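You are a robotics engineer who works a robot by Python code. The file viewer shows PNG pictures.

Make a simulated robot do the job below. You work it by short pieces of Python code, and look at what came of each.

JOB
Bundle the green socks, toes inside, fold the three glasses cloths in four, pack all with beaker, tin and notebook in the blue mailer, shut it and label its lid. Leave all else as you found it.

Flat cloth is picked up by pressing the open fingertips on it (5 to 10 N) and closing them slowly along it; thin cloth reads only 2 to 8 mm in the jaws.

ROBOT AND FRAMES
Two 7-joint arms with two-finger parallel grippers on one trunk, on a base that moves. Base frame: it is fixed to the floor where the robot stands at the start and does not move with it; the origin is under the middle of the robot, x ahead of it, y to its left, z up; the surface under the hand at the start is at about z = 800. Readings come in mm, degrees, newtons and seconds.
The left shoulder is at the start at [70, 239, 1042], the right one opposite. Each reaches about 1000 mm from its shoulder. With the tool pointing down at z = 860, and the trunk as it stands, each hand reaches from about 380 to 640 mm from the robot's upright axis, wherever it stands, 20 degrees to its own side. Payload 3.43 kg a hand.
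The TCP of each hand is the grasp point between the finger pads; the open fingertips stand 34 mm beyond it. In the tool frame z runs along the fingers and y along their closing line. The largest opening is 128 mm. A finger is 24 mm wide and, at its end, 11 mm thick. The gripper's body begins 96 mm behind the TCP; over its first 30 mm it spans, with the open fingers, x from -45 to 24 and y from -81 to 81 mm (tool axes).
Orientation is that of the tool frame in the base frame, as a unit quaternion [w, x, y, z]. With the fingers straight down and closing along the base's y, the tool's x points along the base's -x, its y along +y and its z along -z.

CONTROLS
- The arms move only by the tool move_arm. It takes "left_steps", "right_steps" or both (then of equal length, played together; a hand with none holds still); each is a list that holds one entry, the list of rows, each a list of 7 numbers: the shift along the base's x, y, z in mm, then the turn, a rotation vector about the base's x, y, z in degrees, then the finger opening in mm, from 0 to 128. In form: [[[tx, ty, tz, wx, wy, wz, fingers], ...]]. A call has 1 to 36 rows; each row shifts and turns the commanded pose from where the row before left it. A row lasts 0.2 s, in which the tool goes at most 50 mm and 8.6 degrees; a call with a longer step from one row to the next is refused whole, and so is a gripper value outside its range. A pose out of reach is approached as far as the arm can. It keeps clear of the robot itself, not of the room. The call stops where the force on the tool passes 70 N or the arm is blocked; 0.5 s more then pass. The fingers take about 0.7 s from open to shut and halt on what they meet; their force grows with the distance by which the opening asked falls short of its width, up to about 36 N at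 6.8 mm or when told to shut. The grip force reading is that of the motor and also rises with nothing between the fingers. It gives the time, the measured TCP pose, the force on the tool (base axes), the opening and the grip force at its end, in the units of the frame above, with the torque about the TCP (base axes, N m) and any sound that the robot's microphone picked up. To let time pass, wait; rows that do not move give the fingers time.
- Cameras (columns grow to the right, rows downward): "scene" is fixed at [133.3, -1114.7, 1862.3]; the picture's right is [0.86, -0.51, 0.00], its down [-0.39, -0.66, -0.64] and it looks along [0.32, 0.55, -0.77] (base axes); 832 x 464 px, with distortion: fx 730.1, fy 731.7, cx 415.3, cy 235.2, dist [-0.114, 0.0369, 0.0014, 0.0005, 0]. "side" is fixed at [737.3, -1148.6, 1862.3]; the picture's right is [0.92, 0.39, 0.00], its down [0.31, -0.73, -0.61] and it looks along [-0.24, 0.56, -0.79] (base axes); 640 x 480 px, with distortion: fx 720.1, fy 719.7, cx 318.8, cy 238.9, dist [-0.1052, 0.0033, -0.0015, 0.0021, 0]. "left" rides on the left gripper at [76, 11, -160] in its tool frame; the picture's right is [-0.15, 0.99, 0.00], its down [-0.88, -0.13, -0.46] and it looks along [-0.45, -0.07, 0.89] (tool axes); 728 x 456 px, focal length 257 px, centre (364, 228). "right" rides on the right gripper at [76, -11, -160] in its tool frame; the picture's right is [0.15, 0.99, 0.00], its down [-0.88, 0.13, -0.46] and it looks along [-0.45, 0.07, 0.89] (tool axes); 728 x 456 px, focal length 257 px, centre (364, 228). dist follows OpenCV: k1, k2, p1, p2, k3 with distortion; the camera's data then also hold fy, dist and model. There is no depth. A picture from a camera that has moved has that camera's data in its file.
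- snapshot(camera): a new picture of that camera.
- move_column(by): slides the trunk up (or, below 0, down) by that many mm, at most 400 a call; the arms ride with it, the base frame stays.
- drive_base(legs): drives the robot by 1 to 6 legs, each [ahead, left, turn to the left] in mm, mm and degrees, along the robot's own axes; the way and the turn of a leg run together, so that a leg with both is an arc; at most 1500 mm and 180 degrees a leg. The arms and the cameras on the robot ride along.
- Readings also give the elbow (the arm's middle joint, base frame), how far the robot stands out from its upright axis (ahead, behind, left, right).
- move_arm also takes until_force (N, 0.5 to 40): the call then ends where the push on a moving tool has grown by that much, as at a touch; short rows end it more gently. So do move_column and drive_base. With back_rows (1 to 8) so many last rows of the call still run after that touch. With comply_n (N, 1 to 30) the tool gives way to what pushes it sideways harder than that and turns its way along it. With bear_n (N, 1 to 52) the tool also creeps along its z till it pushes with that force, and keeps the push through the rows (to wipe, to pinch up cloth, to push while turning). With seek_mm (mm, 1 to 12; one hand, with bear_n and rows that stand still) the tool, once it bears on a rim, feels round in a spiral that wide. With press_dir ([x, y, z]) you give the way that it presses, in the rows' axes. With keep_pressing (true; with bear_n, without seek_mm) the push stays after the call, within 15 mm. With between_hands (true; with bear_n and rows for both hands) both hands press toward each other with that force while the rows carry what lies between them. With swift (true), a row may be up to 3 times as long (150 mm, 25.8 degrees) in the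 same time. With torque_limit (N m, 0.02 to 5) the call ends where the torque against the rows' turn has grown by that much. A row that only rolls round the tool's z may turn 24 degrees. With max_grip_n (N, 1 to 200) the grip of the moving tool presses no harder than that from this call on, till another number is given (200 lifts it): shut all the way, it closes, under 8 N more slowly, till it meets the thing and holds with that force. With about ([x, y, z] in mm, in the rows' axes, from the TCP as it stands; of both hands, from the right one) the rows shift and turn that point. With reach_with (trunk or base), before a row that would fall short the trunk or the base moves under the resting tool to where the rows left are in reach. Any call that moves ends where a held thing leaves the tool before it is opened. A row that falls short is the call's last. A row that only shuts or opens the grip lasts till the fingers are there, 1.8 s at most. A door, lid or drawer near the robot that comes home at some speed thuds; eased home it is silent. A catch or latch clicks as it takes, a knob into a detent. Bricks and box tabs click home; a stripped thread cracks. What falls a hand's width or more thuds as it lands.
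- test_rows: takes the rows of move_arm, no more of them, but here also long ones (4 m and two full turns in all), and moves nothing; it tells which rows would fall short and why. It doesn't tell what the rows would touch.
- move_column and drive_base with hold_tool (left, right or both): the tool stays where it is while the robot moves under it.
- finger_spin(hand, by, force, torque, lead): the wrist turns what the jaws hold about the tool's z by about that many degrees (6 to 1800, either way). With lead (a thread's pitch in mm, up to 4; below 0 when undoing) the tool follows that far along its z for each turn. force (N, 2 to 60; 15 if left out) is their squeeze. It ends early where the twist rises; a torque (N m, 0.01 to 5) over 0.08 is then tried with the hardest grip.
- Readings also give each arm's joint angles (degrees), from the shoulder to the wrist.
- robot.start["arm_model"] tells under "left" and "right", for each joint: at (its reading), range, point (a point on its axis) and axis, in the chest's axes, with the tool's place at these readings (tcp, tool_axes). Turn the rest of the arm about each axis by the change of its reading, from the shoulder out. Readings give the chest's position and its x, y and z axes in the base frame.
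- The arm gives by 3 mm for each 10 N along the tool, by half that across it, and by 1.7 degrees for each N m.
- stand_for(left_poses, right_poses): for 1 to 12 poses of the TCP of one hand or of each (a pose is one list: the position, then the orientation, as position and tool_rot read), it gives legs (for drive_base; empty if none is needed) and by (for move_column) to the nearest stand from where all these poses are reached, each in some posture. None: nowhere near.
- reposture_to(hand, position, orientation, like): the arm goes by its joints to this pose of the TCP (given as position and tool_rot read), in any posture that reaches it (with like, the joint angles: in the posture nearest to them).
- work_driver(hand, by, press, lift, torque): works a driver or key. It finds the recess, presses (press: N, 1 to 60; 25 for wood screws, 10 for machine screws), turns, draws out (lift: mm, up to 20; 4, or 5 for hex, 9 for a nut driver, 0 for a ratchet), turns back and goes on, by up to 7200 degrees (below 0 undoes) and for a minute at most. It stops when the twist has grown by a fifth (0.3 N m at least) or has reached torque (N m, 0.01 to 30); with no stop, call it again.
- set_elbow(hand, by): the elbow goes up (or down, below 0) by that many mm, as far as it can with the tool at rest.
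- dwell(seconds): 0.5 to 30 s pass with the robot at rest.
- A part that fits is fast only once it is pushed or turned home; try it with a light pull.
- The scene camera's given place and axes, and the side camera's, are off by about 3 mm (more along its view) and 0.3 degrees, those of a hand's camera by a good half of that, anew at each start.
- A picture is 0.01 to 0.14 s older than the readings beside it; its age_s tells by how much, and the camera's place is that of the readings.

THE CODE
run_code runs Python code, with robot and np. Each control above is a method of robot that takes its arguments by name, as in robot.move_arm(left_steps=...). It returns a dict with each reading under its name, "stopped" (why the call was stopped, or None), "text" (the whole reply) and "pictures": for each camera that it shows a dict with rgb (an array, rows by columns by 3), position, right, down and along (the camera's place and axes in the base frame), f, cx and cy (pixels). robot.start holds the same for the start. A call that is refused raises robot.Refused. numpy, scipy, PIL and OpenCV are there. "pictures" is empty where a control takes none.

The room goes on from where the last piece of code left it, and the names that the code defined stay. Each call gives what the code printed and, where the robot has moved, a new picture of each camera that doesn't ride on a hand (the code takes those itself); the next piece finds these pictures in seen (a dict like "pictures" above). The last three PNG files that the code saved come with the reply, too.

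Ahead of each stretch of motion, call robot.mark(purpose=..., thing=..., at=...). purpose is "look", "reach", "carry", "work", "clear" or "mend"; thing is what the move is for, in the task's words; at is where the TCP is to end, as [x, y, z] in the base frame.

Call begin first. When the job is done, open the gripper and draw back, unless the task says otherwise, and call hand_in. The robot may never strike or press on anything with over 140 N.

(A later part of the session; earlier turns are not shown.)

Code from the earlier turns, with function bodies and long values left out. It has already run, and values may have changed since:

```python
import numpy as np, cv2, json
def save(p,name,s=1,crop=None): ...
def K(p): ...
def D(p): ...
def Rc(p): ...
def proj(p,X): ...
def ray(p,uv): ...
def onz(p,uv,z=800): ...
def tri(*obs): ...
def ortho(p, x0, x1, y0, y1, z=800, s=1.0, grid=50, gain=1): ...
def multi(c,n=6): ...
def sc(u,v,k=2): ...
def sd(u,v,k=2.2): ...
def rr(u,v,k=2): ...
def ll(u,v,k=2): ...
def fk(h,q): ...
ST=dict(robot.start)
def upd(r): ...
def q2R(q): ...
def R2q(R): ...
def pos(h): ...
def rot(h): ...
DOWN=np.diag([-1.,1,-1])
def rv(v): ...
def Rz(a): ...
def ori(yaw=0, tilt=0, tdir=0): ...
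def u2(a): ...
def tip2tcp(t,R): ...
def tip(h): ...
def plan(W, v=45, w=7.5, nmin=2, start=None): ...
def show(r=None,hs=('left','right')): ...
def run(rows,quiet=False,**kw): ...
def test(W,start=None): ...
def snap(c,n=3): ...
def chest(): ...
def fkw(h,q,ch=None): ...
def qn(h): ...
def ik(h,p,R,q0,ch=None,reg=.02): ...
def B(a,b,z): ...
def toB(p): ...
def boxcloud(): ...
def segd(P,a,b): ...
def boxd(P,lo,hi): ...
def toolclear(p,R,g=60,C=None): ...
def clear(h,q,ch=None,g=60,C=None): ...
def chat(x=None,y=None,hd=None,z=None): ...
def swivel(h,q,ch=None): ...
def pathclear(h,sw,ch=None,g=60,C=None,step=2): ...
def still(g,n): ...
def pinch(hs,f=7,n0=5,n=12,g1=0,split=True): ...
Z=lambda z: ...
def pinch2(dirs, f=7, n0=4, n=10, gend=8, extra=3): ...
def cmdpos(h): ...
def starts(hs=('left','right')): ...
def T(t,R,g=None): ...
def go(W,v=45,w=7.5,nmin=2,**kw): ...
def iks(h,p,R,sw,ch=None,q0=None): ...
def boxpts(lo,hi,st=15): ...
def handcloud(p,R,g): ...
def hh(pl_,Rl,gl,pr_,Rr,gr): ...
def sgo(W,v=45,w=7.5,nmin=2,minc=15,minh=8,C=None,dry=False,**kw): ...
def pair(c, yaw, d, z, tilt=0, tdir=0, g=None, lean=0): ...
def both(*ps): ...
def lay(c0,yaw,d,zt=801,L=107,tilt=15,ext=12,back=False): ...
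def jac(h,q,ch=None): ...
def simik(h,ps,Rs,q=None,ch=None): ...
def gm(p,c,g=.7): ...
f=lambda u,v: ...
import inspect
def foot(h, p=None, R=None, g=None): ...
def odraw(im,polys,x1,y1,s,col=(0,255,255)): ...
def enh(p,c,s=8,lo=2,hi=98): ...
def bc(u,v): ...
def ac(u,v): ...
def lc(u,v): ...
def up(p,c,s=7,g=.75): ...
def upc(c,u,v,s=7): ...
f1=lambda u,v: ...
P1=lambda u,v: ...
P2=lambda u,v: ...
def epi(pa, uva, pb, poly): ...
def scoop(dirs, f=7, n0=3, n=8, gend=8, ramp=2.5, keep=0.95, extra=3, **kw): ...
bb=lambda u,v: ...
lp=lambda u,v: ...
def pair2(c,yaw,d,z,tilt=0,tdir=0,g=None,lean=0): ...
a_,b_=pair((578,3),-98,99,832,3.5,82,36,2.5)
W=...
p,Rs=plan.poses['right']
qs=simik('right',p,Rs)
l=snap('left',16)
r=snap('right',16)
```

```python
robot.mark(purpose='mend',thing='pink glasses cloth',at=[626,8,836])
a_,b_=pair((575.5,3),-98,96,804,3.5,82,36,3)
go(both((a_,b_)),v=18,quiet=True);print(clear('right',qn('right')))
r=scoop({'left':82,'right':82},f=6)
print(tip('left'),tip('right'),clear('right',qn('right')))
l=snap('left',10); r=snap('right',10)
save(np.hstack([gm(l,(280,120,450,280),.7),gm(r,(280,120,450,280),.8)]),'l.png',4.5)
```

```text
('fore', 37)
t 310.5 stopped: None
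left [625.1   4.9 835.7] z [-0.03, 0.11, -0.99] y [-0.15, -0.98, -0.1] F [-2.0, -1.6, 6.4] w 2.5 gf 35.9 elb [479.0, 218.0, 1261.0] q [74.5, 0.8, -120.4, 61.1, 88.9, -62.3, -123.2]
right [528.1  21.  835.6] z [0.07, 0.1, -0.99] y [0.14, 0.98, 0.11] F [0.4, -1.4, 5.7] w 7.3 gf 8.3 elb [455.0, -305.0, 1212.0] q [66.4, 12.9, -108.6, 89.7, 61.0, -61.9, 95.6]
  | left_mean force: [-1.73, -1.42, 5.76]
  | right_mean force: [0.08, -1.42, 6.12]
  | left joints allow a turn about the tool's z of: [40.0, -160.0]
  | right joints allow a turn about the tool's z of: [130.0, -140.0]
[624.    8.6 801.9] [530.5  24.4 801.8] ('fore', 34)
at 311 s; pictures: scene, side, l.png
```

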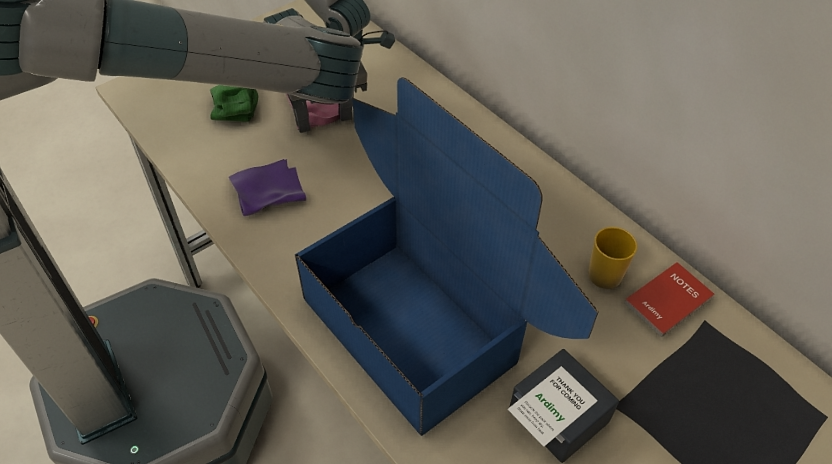

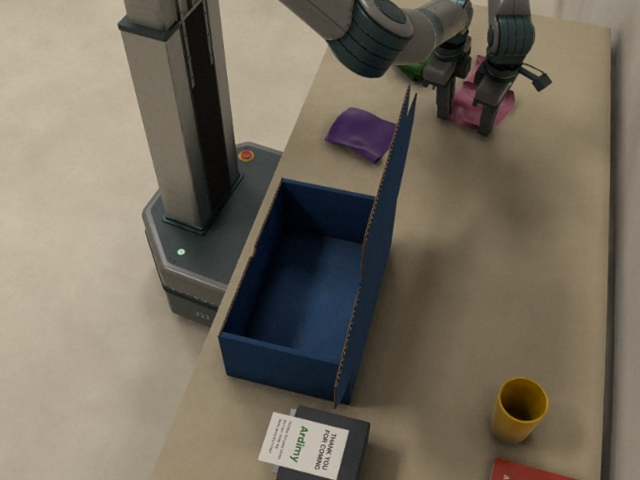

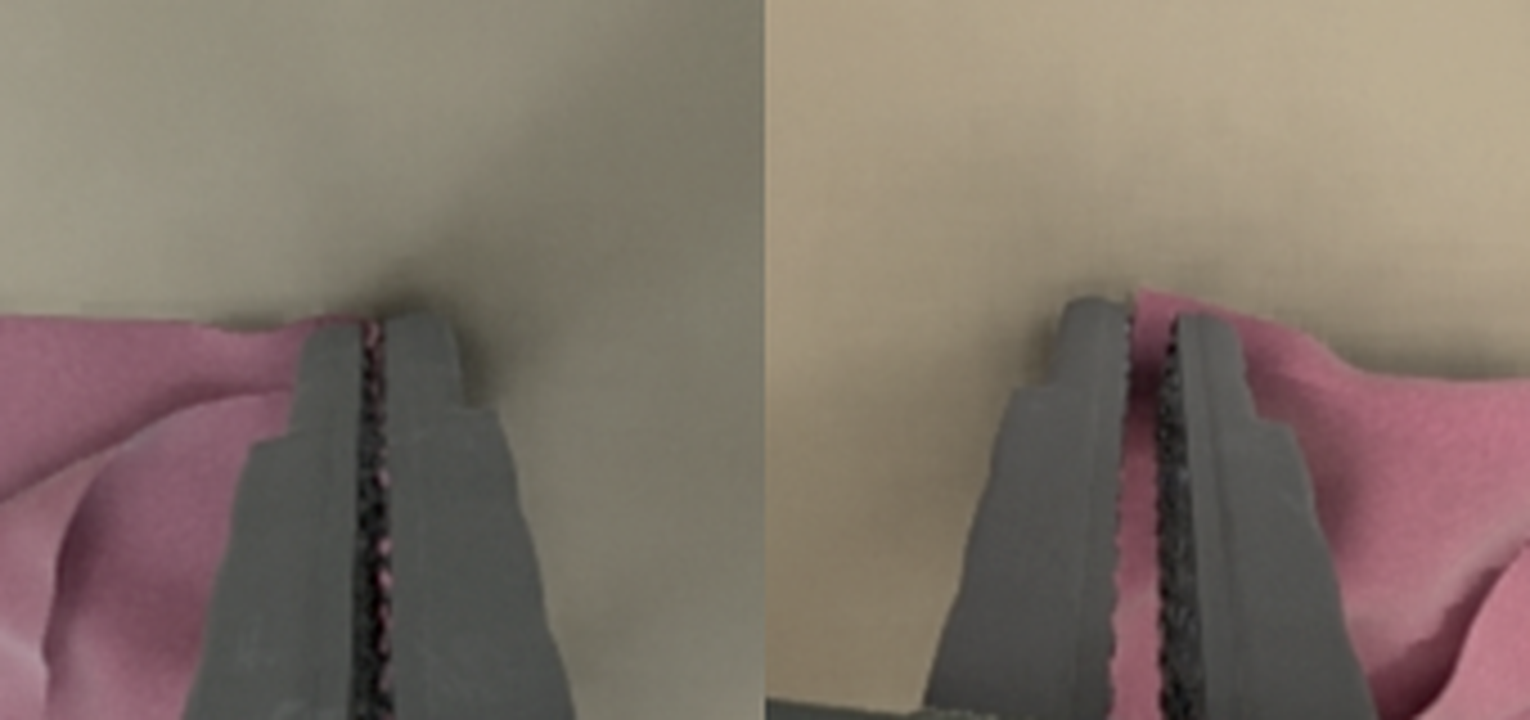

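```python
print(r is not None, ST['text'] if 'text' in ST else '')
rr_=run({'right':[[0,0,1.2,0,0,0,0.],[0,0,0,0,0,0,0.],[0,0,0,0,0,0,0.]]})
r=snap('right',10)
save(gm(r,(280,120,450,280),.8),'l.png',5)
```

```text
True clock: 0.0
left_position: [644.3, -83.0, 976.5]
left_tool_rot: [-0.001, -0.001, 1.0, 0.001]
left_wrist_force: [0.0, 0.0, 0.0]
left_wrist_torque: [0.0, 0.0, 0.0]
left_gripper_width: 128.1
left_grasp_force: 0.0
left_joint angles: [106.2, 0.8, -88.8, 66.8, 104.3, -97.5, 67.1]
left_elbow: [482.0, 213.0, 1161.9]
right_position: [394.1, -456.0, 997.1]
right_tool_rot: [-0.001, 0.0, 1.0, 0.001]
right_wrist_force: [0.0, 0.0, 0.0]
right_wrist_torque: [0.0, 0.0, 0.0]
right_gripper_width: 128.1
right_grasp_force: 0.1
right_joint angles: [3.7, 122.8, 5.0, 122.8, 122.4, -79.8, 30.2]
right_elbow: [87.0, -598.0, 1278.1]
trunk travel left (down, up): [-522.0, 418.0]
robot x, y, heading: [-3.1, -0.3, 0.1]
stands out: [700.0, 300.0, 300.0, 690.0]
chest position: [3.6, -2.1, 1041.7]
chest axes: [[1.0, 0.0001, -0.0034], [-0.0001, 1.0, 0.0021], [0.0034, -0.0021, 1.0]]
t 311.2 stopped: None
right [527.8  20.9 836. ] z [0.07, 0.1, -0.99] y [0.14, 0.98, 0.11] F [0.2, -1.1, 4.0] w 6.7 gf 6.4 elb [455.0, -305.0, 1212.0] q [66.5, 12.9, -108.6, 89.9, 61.0, -62.0, 95.7]
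  | left_mean force: [-2.1, -1.34, 6.58]
  | right_mean force: [-0.08, -1.1, 3.59]
  | right joints allow a turn about the tool's z of: [130.0, -140.0]
at 311 s; pictures: scene, side, l.png
```

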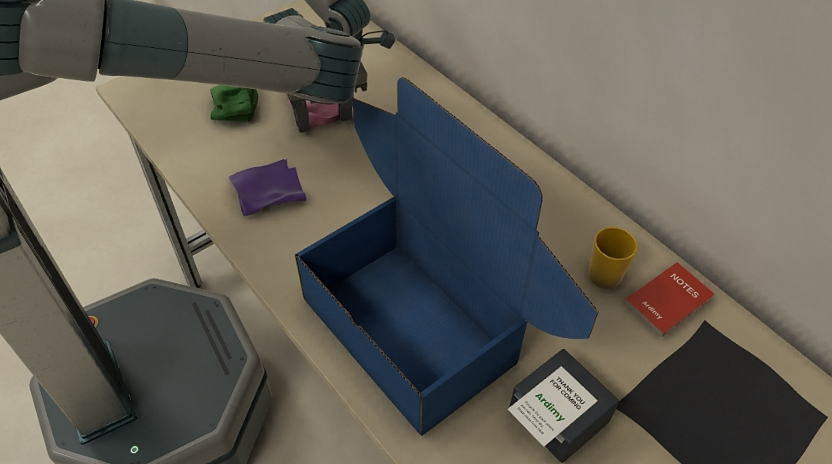

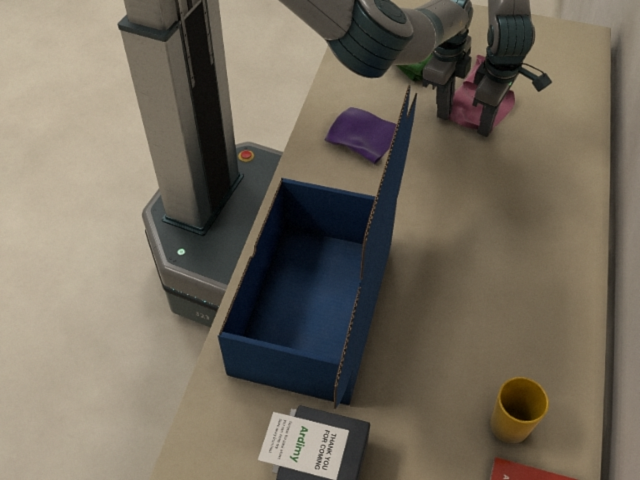

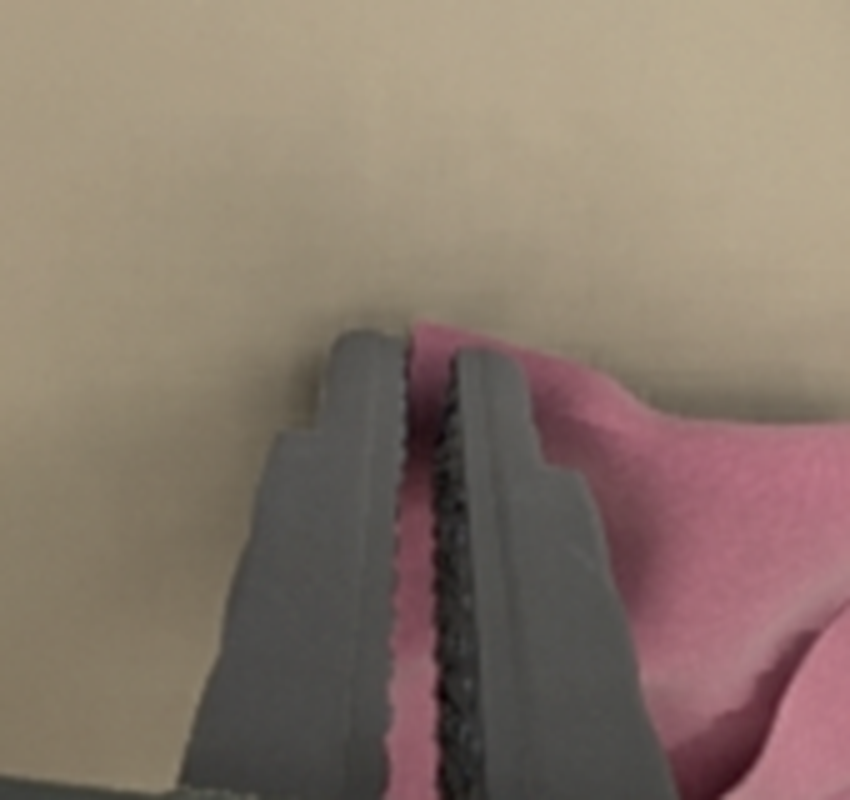

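```python
robot.mark(purpose='mend',thing='pink glasses cloth',at=[530,36,836])
Rl=ori(0,4.5,82)@DOWN.T@ori(-188,6.5,-188);Rr=ori(-8,1.2,82)
W={'left':[T((624,9,803),Rl,0),T((624,12,804),Rl,0),T((624,14,804),Rl,0)],
   'right':[T((530,23,812),ori(-8,3,70),24),T((530,26,812),Rr,36),T((530,27,803.5),Rr,36)]}
sgo(W,v=10,minh=6,quiet=True)
r=snap('right',6);im0=gm(r,(280,120,450,280),.8)
rr_=scoop({'right':82},f=8,ramp=1.5)
r=snap('right',10)
save(np.hstack([im0,gm(r,(280,120,450,280),.8)]),'l.png',4.5)
```

```text
left sw 21 min ('body', 175) row 0 of 4 maxerr 0.0 qend [  73.8    0.2 -119.8   55.7   95.1  -64.2 -129.9]
right sw 4 min ('fore', 33) row 0 of 4 maxerr 0.0 qend [  67.     9.4 -108.2   84.1   67.9  -66.    90.8]
hands (('body', 12), 0)
t 315.4 stopped: None
right [532.6  37.  834.9] z [0.01, 0.04, -1.0] y [0.14, 0.99, 0.04] F [0.4, -2.0, 8.4] w 2.5 gf 36.2 elb [459.0, -273.0, 1211.0] q [66.5, 8.6, -107.5, 83.4, 67.1, -65.6, 91.2]
  | left_mean force: [-2.17, -0.18, -0.45]
  | right_mean force: [0.7, -2.04, 8.38]
  | right joints allow a turn about the tool's z of: [120.0, -140.0]
at 315 s; pictures: scene, side, l.png
```

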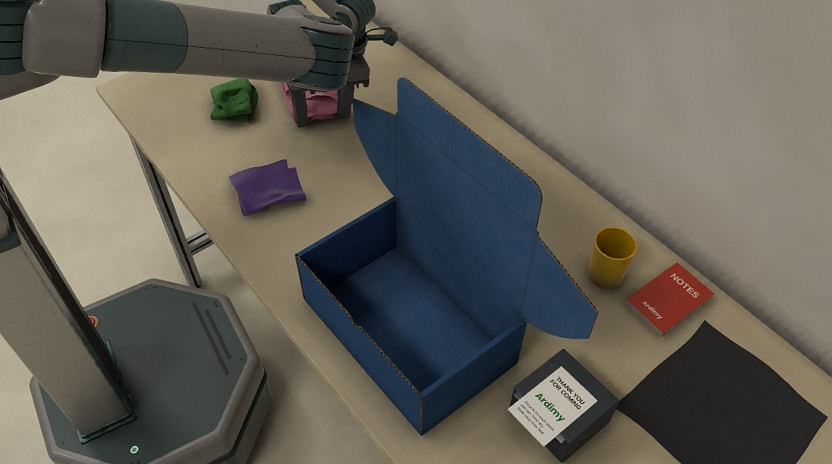

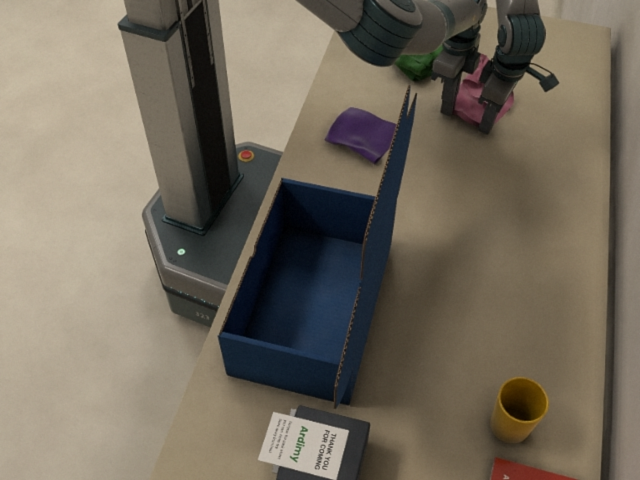

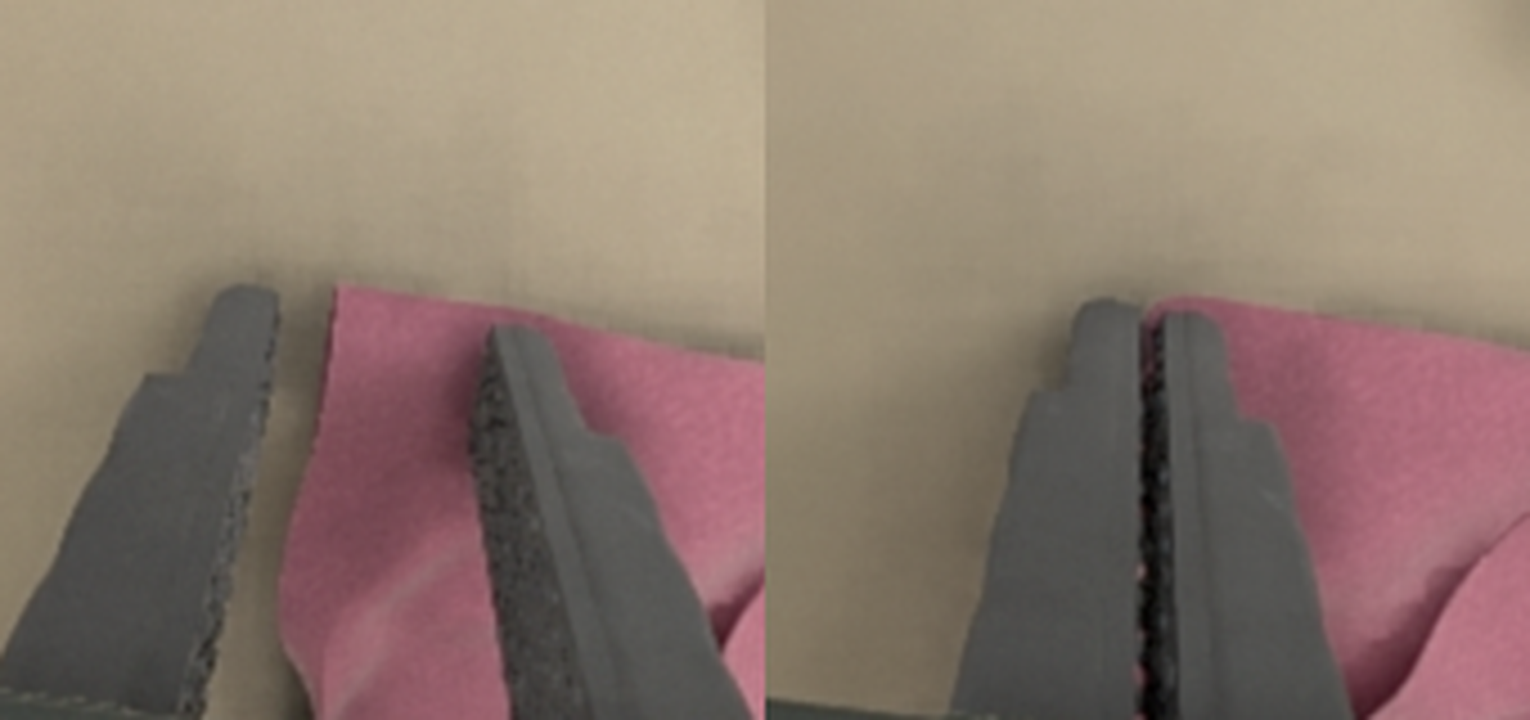

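```python
robot.mark(purpose='mend',thing='pink glasses cloth',at=[633,165,1082])
W=both(pair((579,32),-100,95,840,2,82,0,4),pair((581,90),-95,96,945,0,0,0,4),pair((585,165),-90,96,1048,0,0,0,4))
sgo(W,v=40)
l=snap('left',16); r=snap('right',16); b=snap('side',16);a=snap('scene',16)
save(np.hstack([gm(l,(260,60,470,280),.7),gm(r,(260,60,470,280),.8)]),'l.png',3.6)
save(gm(a,(240,0,400,140),.7),'a.png',7)
save(gm(b,(420,0,555,150),.7),'b.png',7)
```

```text
left sw 19 min ('body', 186) row 0 of 9 maxerr 0.0 qend [  97.1   28.9 -113.1   90.3  100.   -72.6 -122.1]
right sw 3 min ('fore', 46) row 0 of 9 maxerr 0.0 qend [ 86.   -4.8 -96.5  86.4  82.3 -83.6  92. ]
hands (('body', 12), 0)
t 317.8 stopped: None
left [ 635.7  165.5 1082. ] z [-0.08, 0.0, -1.0] y [-0.0, -1.0, -0.0] F [-3.4, 0.1, -0.3] w 2.5 gf 36.0 elb [457.0, 422.0, 1429.0] q [97.4, 29.2, -113.0, 91.1, 100.0, -72.8, -121.8]
right [ 534.3  166.6 1082.2] z [0.07, 0.0, -1.0] y [0.0, 1.0, 0.0] F [3.0, -0.4, -0.1] w 2.3 gf 36.7 elb [493.0, -171.0, 1356.0] q [85.6, -4.9, -95.7, 87.0, 81.7, -84.5, 92.8]
  | left joints allow a turn about the tool's z of: [50.0, -170.0]
  | right joints allow a turn about the tool's z of: [80.0, -150.0]
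at 319 s; pictures: scene, side, l.png, a.png, b.png
```

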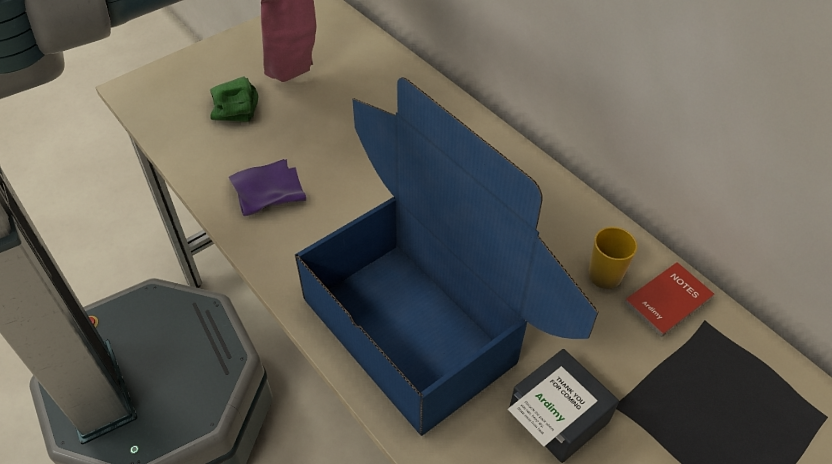

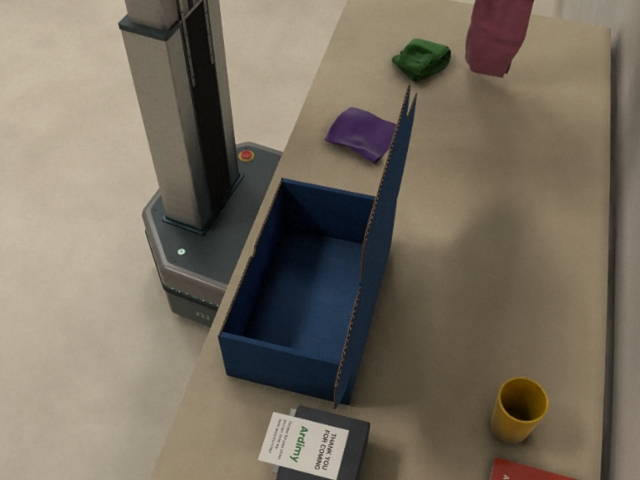

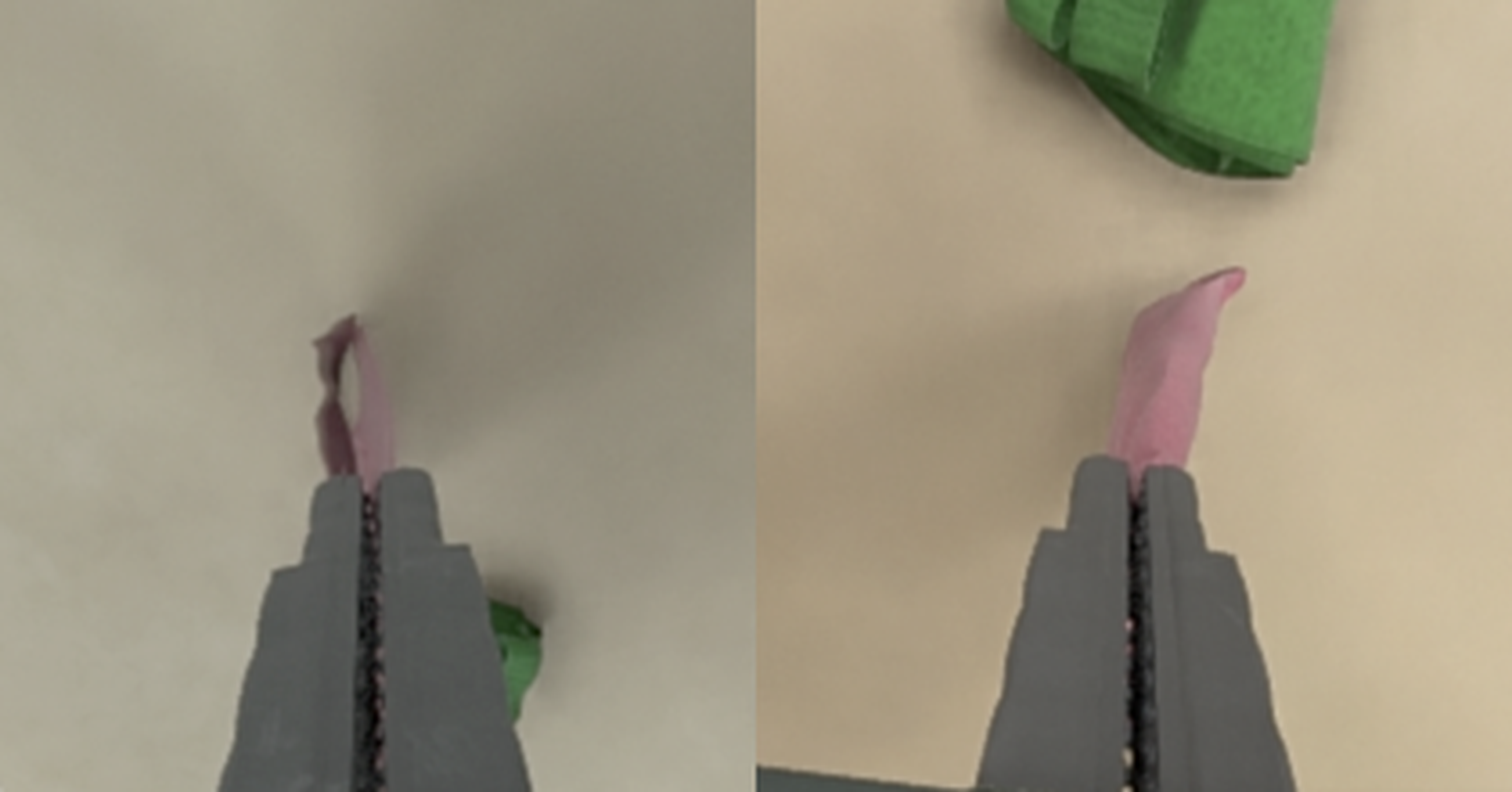

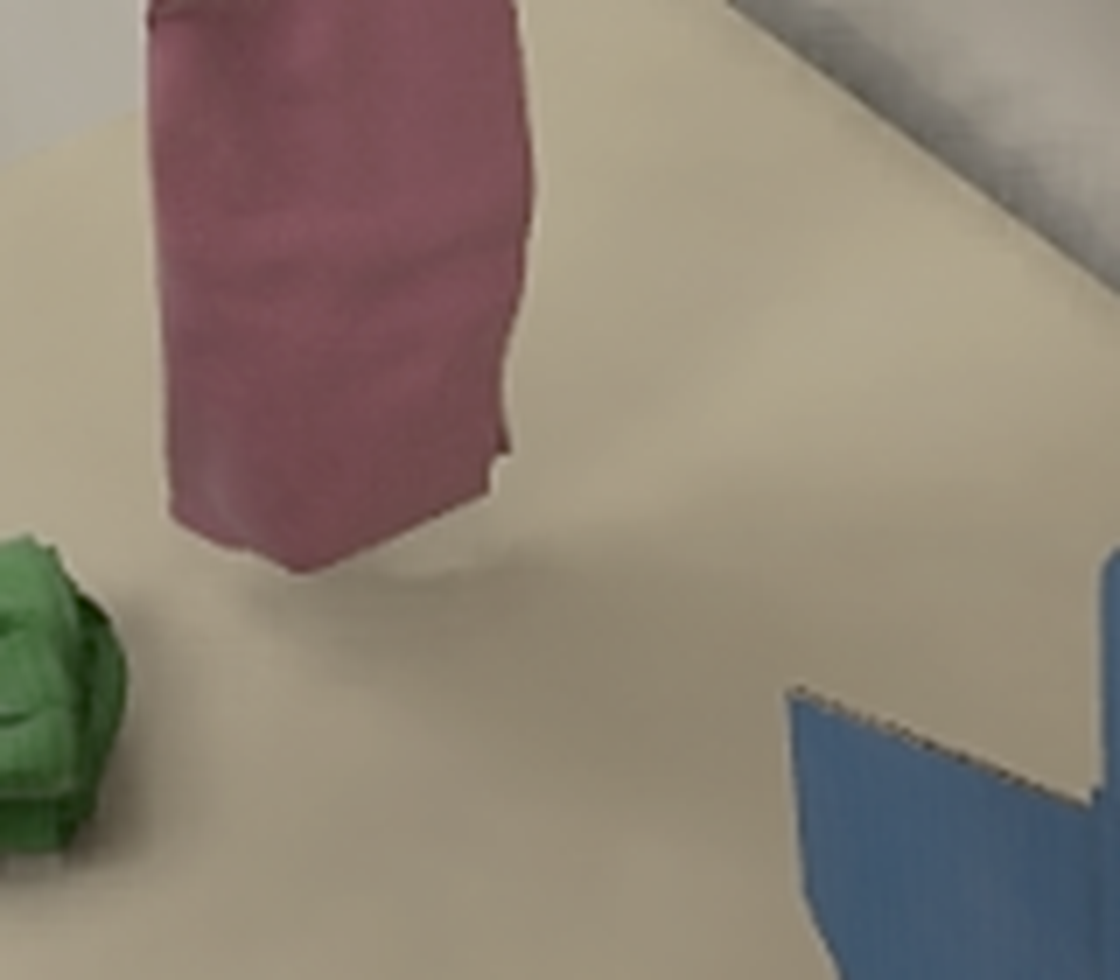

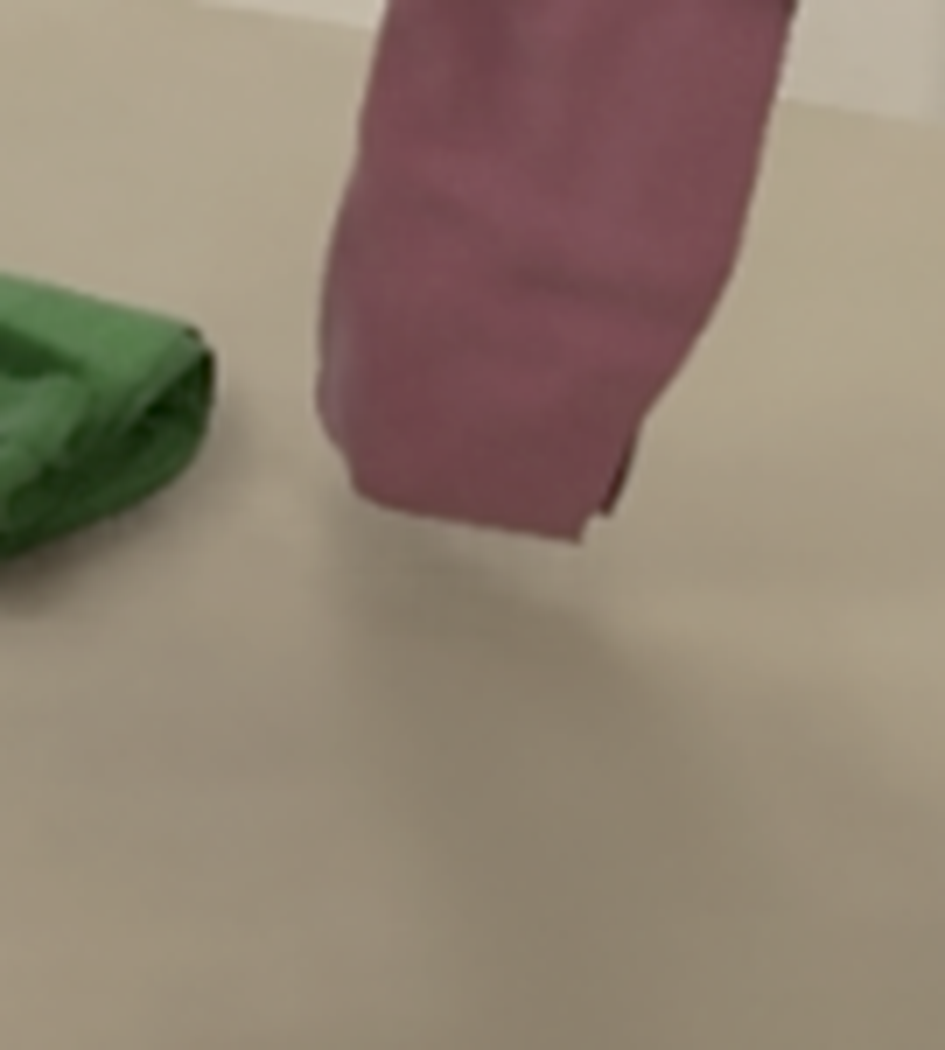

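```python
robot.mark(purpose='work',thing='pink glasses cloth',at=[637,-10,925])
W=both(pair((587,172),-90,93.5,1026,0,0,0,4),pair((589,135),-90,93.5,1003,0,0,0,4),pair((590,55),-90,93.5,950,4,90,0,4),pair((590,-5),-90,93.5,893,8,90,0,4))
ok=sgo(W,v=28,dry=True,minh=6);pathclear('right',-3)
if ok:
    sgo(W,v=28,minh=6);print(clear('right',qn('right')),swivel('right',qn('right')))
    l=snap('left',16); r=snap('right',16)
    save(ortho(l,490,690,-30,230,z=803,s=4.5,grid=20,gain=1.2),'l.png')
    save(ortho(r,490,690,-30,230,z=803,s=4.5,grid=20,gain=1.),'r.png')
```

```text
left sw 19 min ('body', 160) row 11 of 11 maxerr 0.0 qend [  81.1    0.1 -115.8   62.9   93.7  -72.1 -115.8]
right sw 2 min ('fore', 26) row 11 of 11 maxerr 0.0 qend [  71.5   21.1 -101.9  100.6   65.5  -67.2   85.4]
hands (('body', 15), 2)
right sw -3 min ('fore', 23) row 11 of 12 maxerr 0.0 qend [ 68.2  21.6 -97.3 100.6  63.7 -70.7  83.6]
left sw 19 min ('body', 160) row 11 of 11 maxerr 0.0 qend [  81.1    0.1 -115.8   62.9   93.7  -72.1 -115.8]
right sw 2 min ('fore', 26) row 11 of 11 maxerr 0.0 qend [  71.5   21.1 -101.9  100.6   65.5  -67.2   85.4]
hands (('body', 15), 2)
t 322.0 stopped: None
left [638.5 -10.7 926. ] z [-0.06, 0.14, -0.99] y [-0.0, -0.99, -0.14] F [-0.7, 1.0, 0.3] w 2.5 gf 35.3 elb [493.0, 214.0, 1320.0] q [82.6, 0.5, -117.7, 65.0, 94.9, -70.2, -114.5]
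right [540.9 -11.6 925.2] z [0.07, 0.14, -0.99] y [-0.01, 0.99, 0.14] F [0.5, 0.4, 0.0] w 2.3 gf 36.6 elb [462.0, -361.0, 1264.0] q [73.3, 20.7, -104.1, 101.1, 66.3, -65.8, 86.4]
  | left joints allow a turn about the tool's z of: [50.0, -160.0]
  | right joints allow a turn about the tool's z of: [140.0, -150.0]
('fore', 29) 3.8064738388472565
at 322 s; pictures: scene, side, l.png, r.png
```

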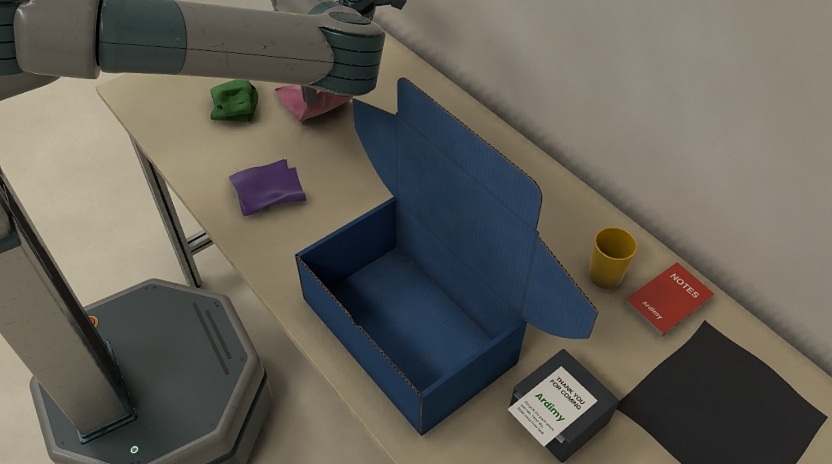

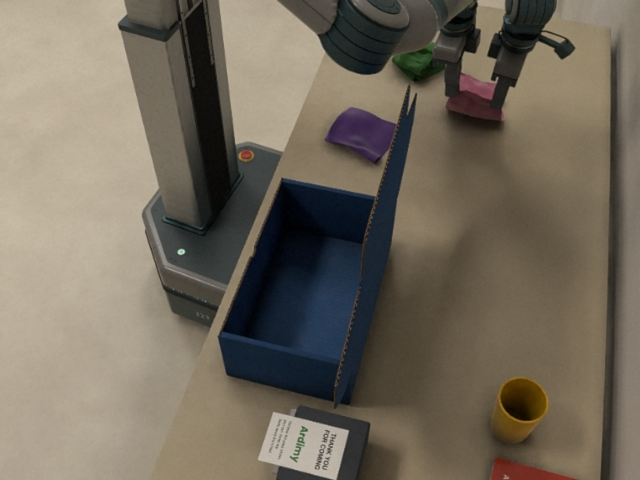

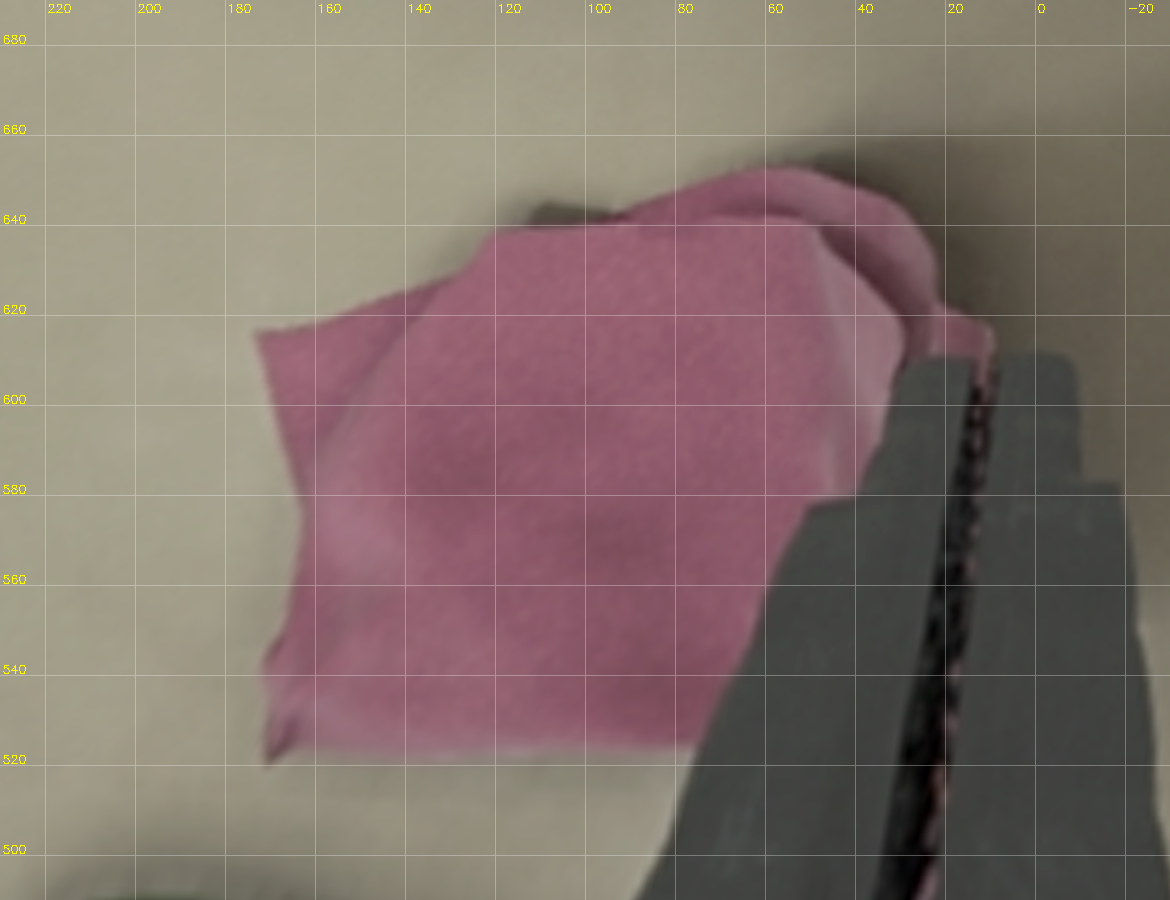

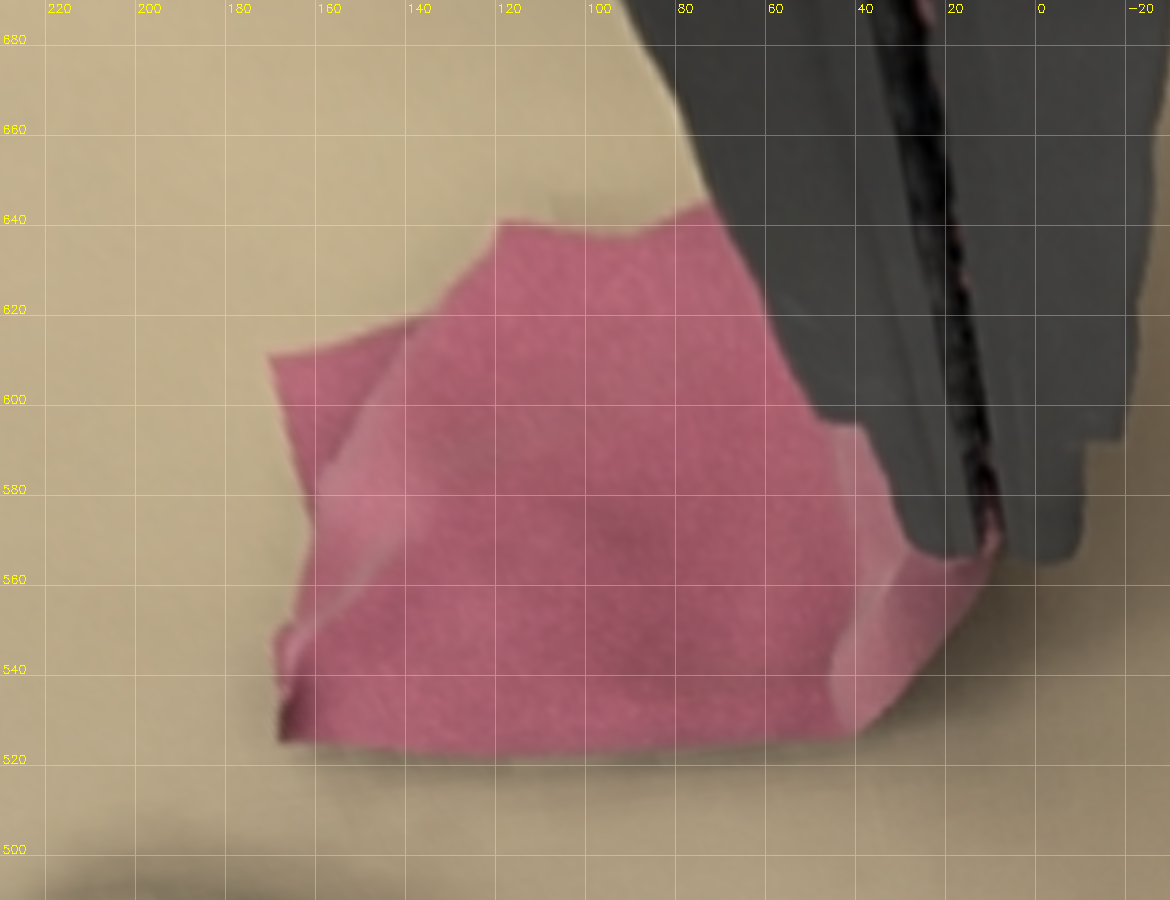

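```python
robot.mark(purpose='mend',thing='pink glasses cloth',at=[635,45,1084])
W=both(pair((590,35),-90,93.5,975,3,90,0,4),pair((589,45),-90,93.5,1050,0,0,0,4))
sgo(W,v=32,minh=6,quiet=True)
l=snap('left',16); r=snap('right',16); b=snap('side',16);a=snap('scene',16)
save(np.hstack([gm(l,(290,110,430,230),.7),gm(r,(290,110,430,230),.8)]),'l.png',5.5)
save(gm(a,(260,0,400,130),.7),'a.png',7)
save(gm(b,(430,10,555,150),.7),'b.png',7)
```

```text
left sw 21 min ('body', 159) row 0 of 7 maxerr 0.0 qend [  97.3   14.7 -113.2   83.4  103.7  -71.6 -115.8]
right sw 4 min ('fore', 28) row 0 of 7 maxerr 0.0 qend [ 87.1  11.2 -97.3 102.1  81.4 -82.9  91.8]
hands (('body', 14), 0)
at 325 s; pictures: scene, side, l.png, a.png, b.png
```

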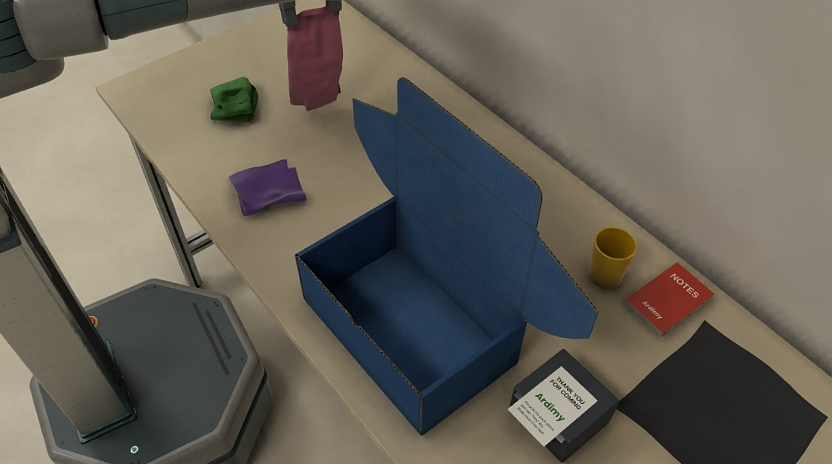

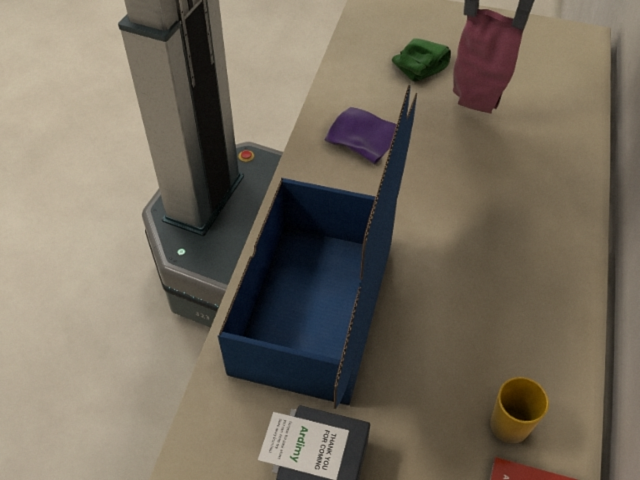

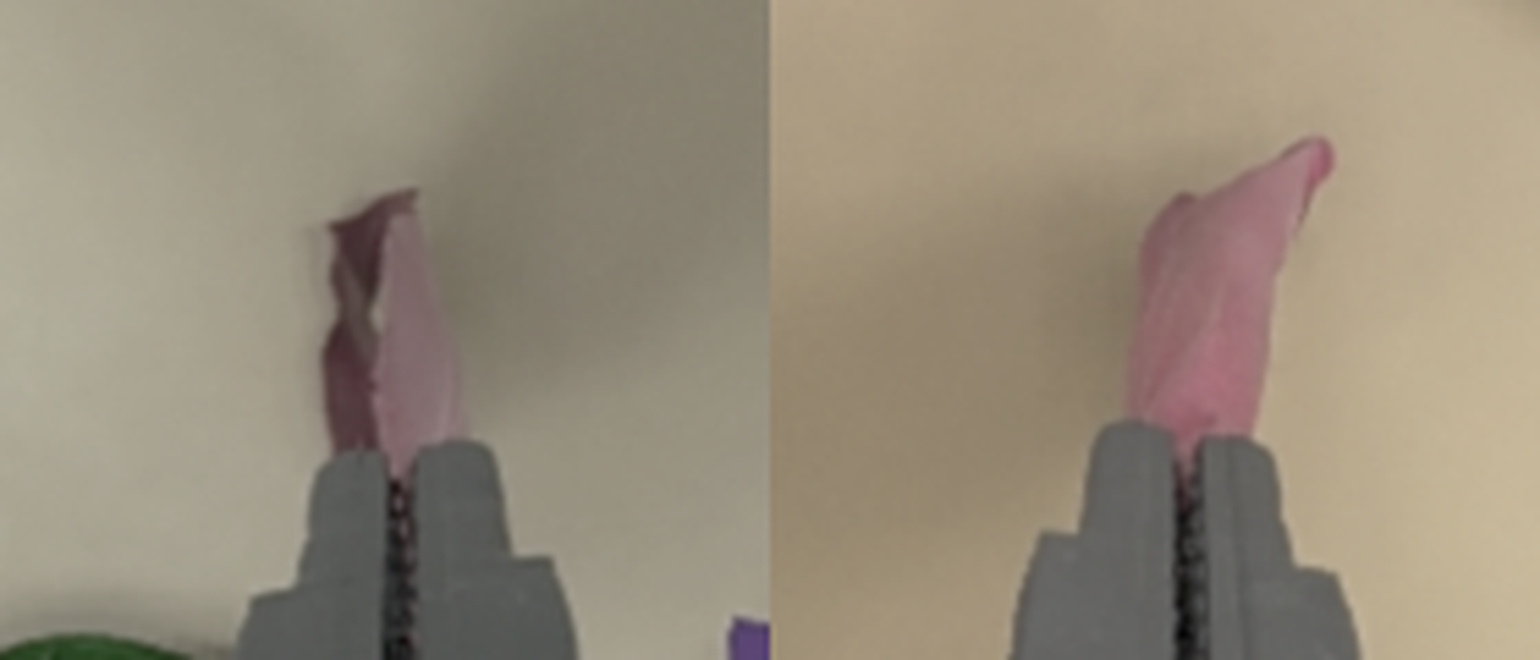

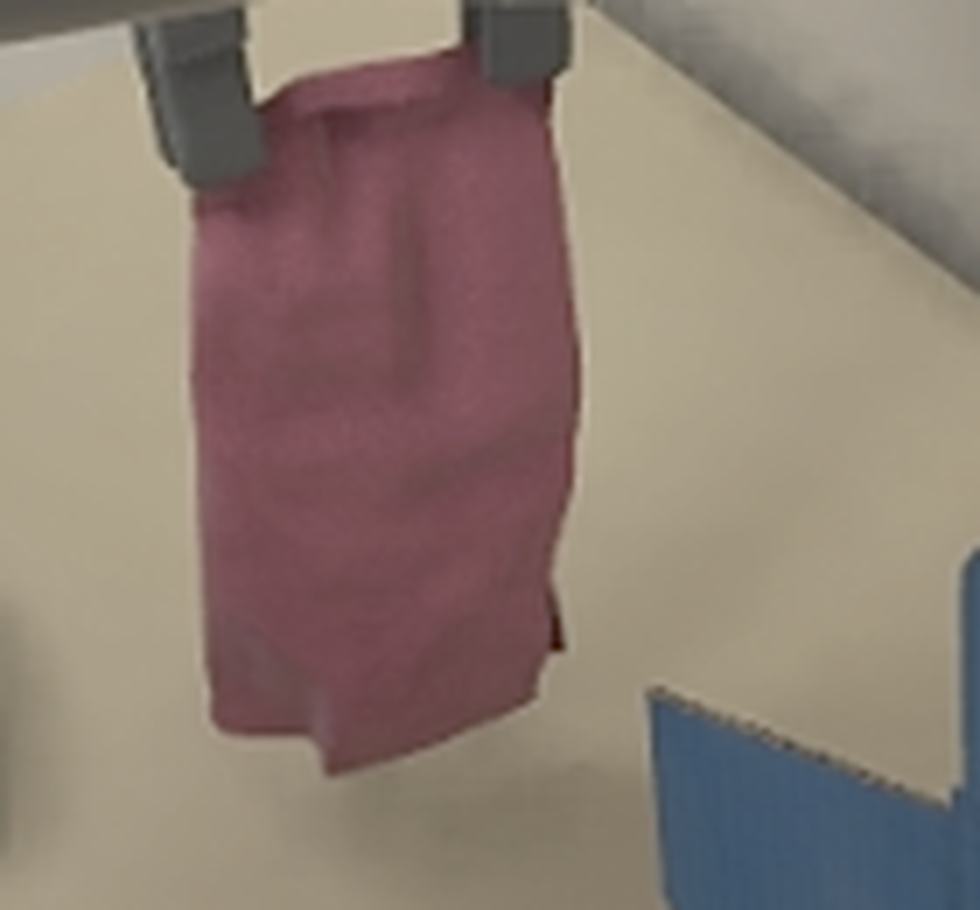

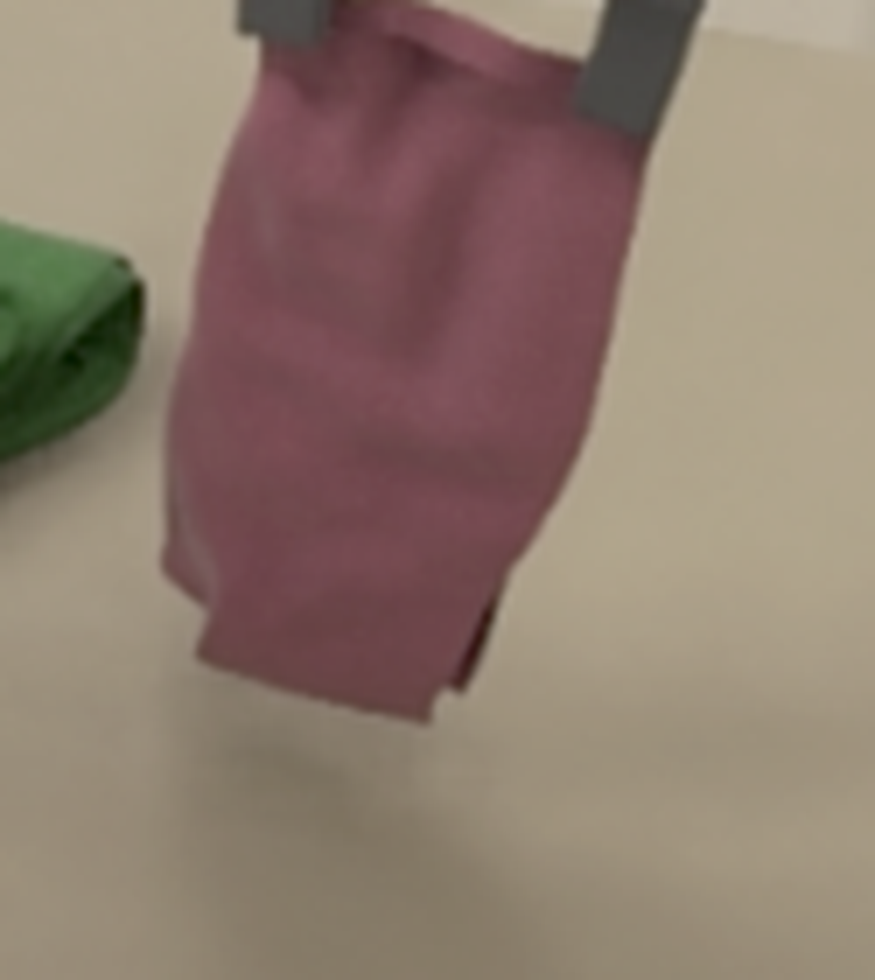

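```python
robot.mark(purpose='work',thing='pink glasses cloth',at=[632,228,925])
W=both(pair((600,15),-90,93.5,1032,0,0,0,4),pair((596,55),-90,93.5,1012,0,0,0,4),pair((590,140),-90,93.5,958,4,-90,0,4),pair((586,215),-90,93.5,893,8,-90,0,4))
sgo(W,v=28,minh=6)
l=snap('left',16); r=snap('right',16)
save(ortho(l,490,690,-30,230,z=803,s=4.5,grid=20,gain=1.2),'l.png')
save(ortho(r,490,690,-30,230,z=803,s=4.5,grid=20,gain=1.),'r.png')
```

```text
left sw 19 min ('body', 223) row 2 of 12 maxerr 0.0 qend [  80.9   34.4 -112.4   81.9   95.3  -58.6 -134.9]
right sw 4 min ('fore', 112) row 2 of 12 maxerr 0.0 qend [  73.1  -20.6 -107.9   57.6   77.2  -79.    82.9]
hands (('body', 16), 0)
t 328.4 stopped: None
left [634.6 221.1 926.6] z [-0.07, -0.14, -0.99] y [-0.0, -0.99, 0.14] F [-0.1, 0.1, 0.8] w 2.5 gf 36.0 elb [433.0, 460.0, 1325.0] q [81.7, 34.9, -113.1, 83.1, 95.4, -58.0, -134.5]
right [536.2 221.4 926. ] z [0.07, -0.14, -0.99] y [-0.0, 0.99, -0.14] F [-0.5, 0.3, 0.1] w 2.3 gf 36.4 elb [440.0, -62.0, 1262.0] q [72.1, -20.2, -105.6, 58.5, 74.5, -81.1, 83.4]
  | left joints allow a turn about the tool's z of: [30.0, -160.0]
  | right joints allow a turn about the tool's z of: [90.0, -150.0]
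at 328 s; pictures: scene, side, l.png, r.png
```

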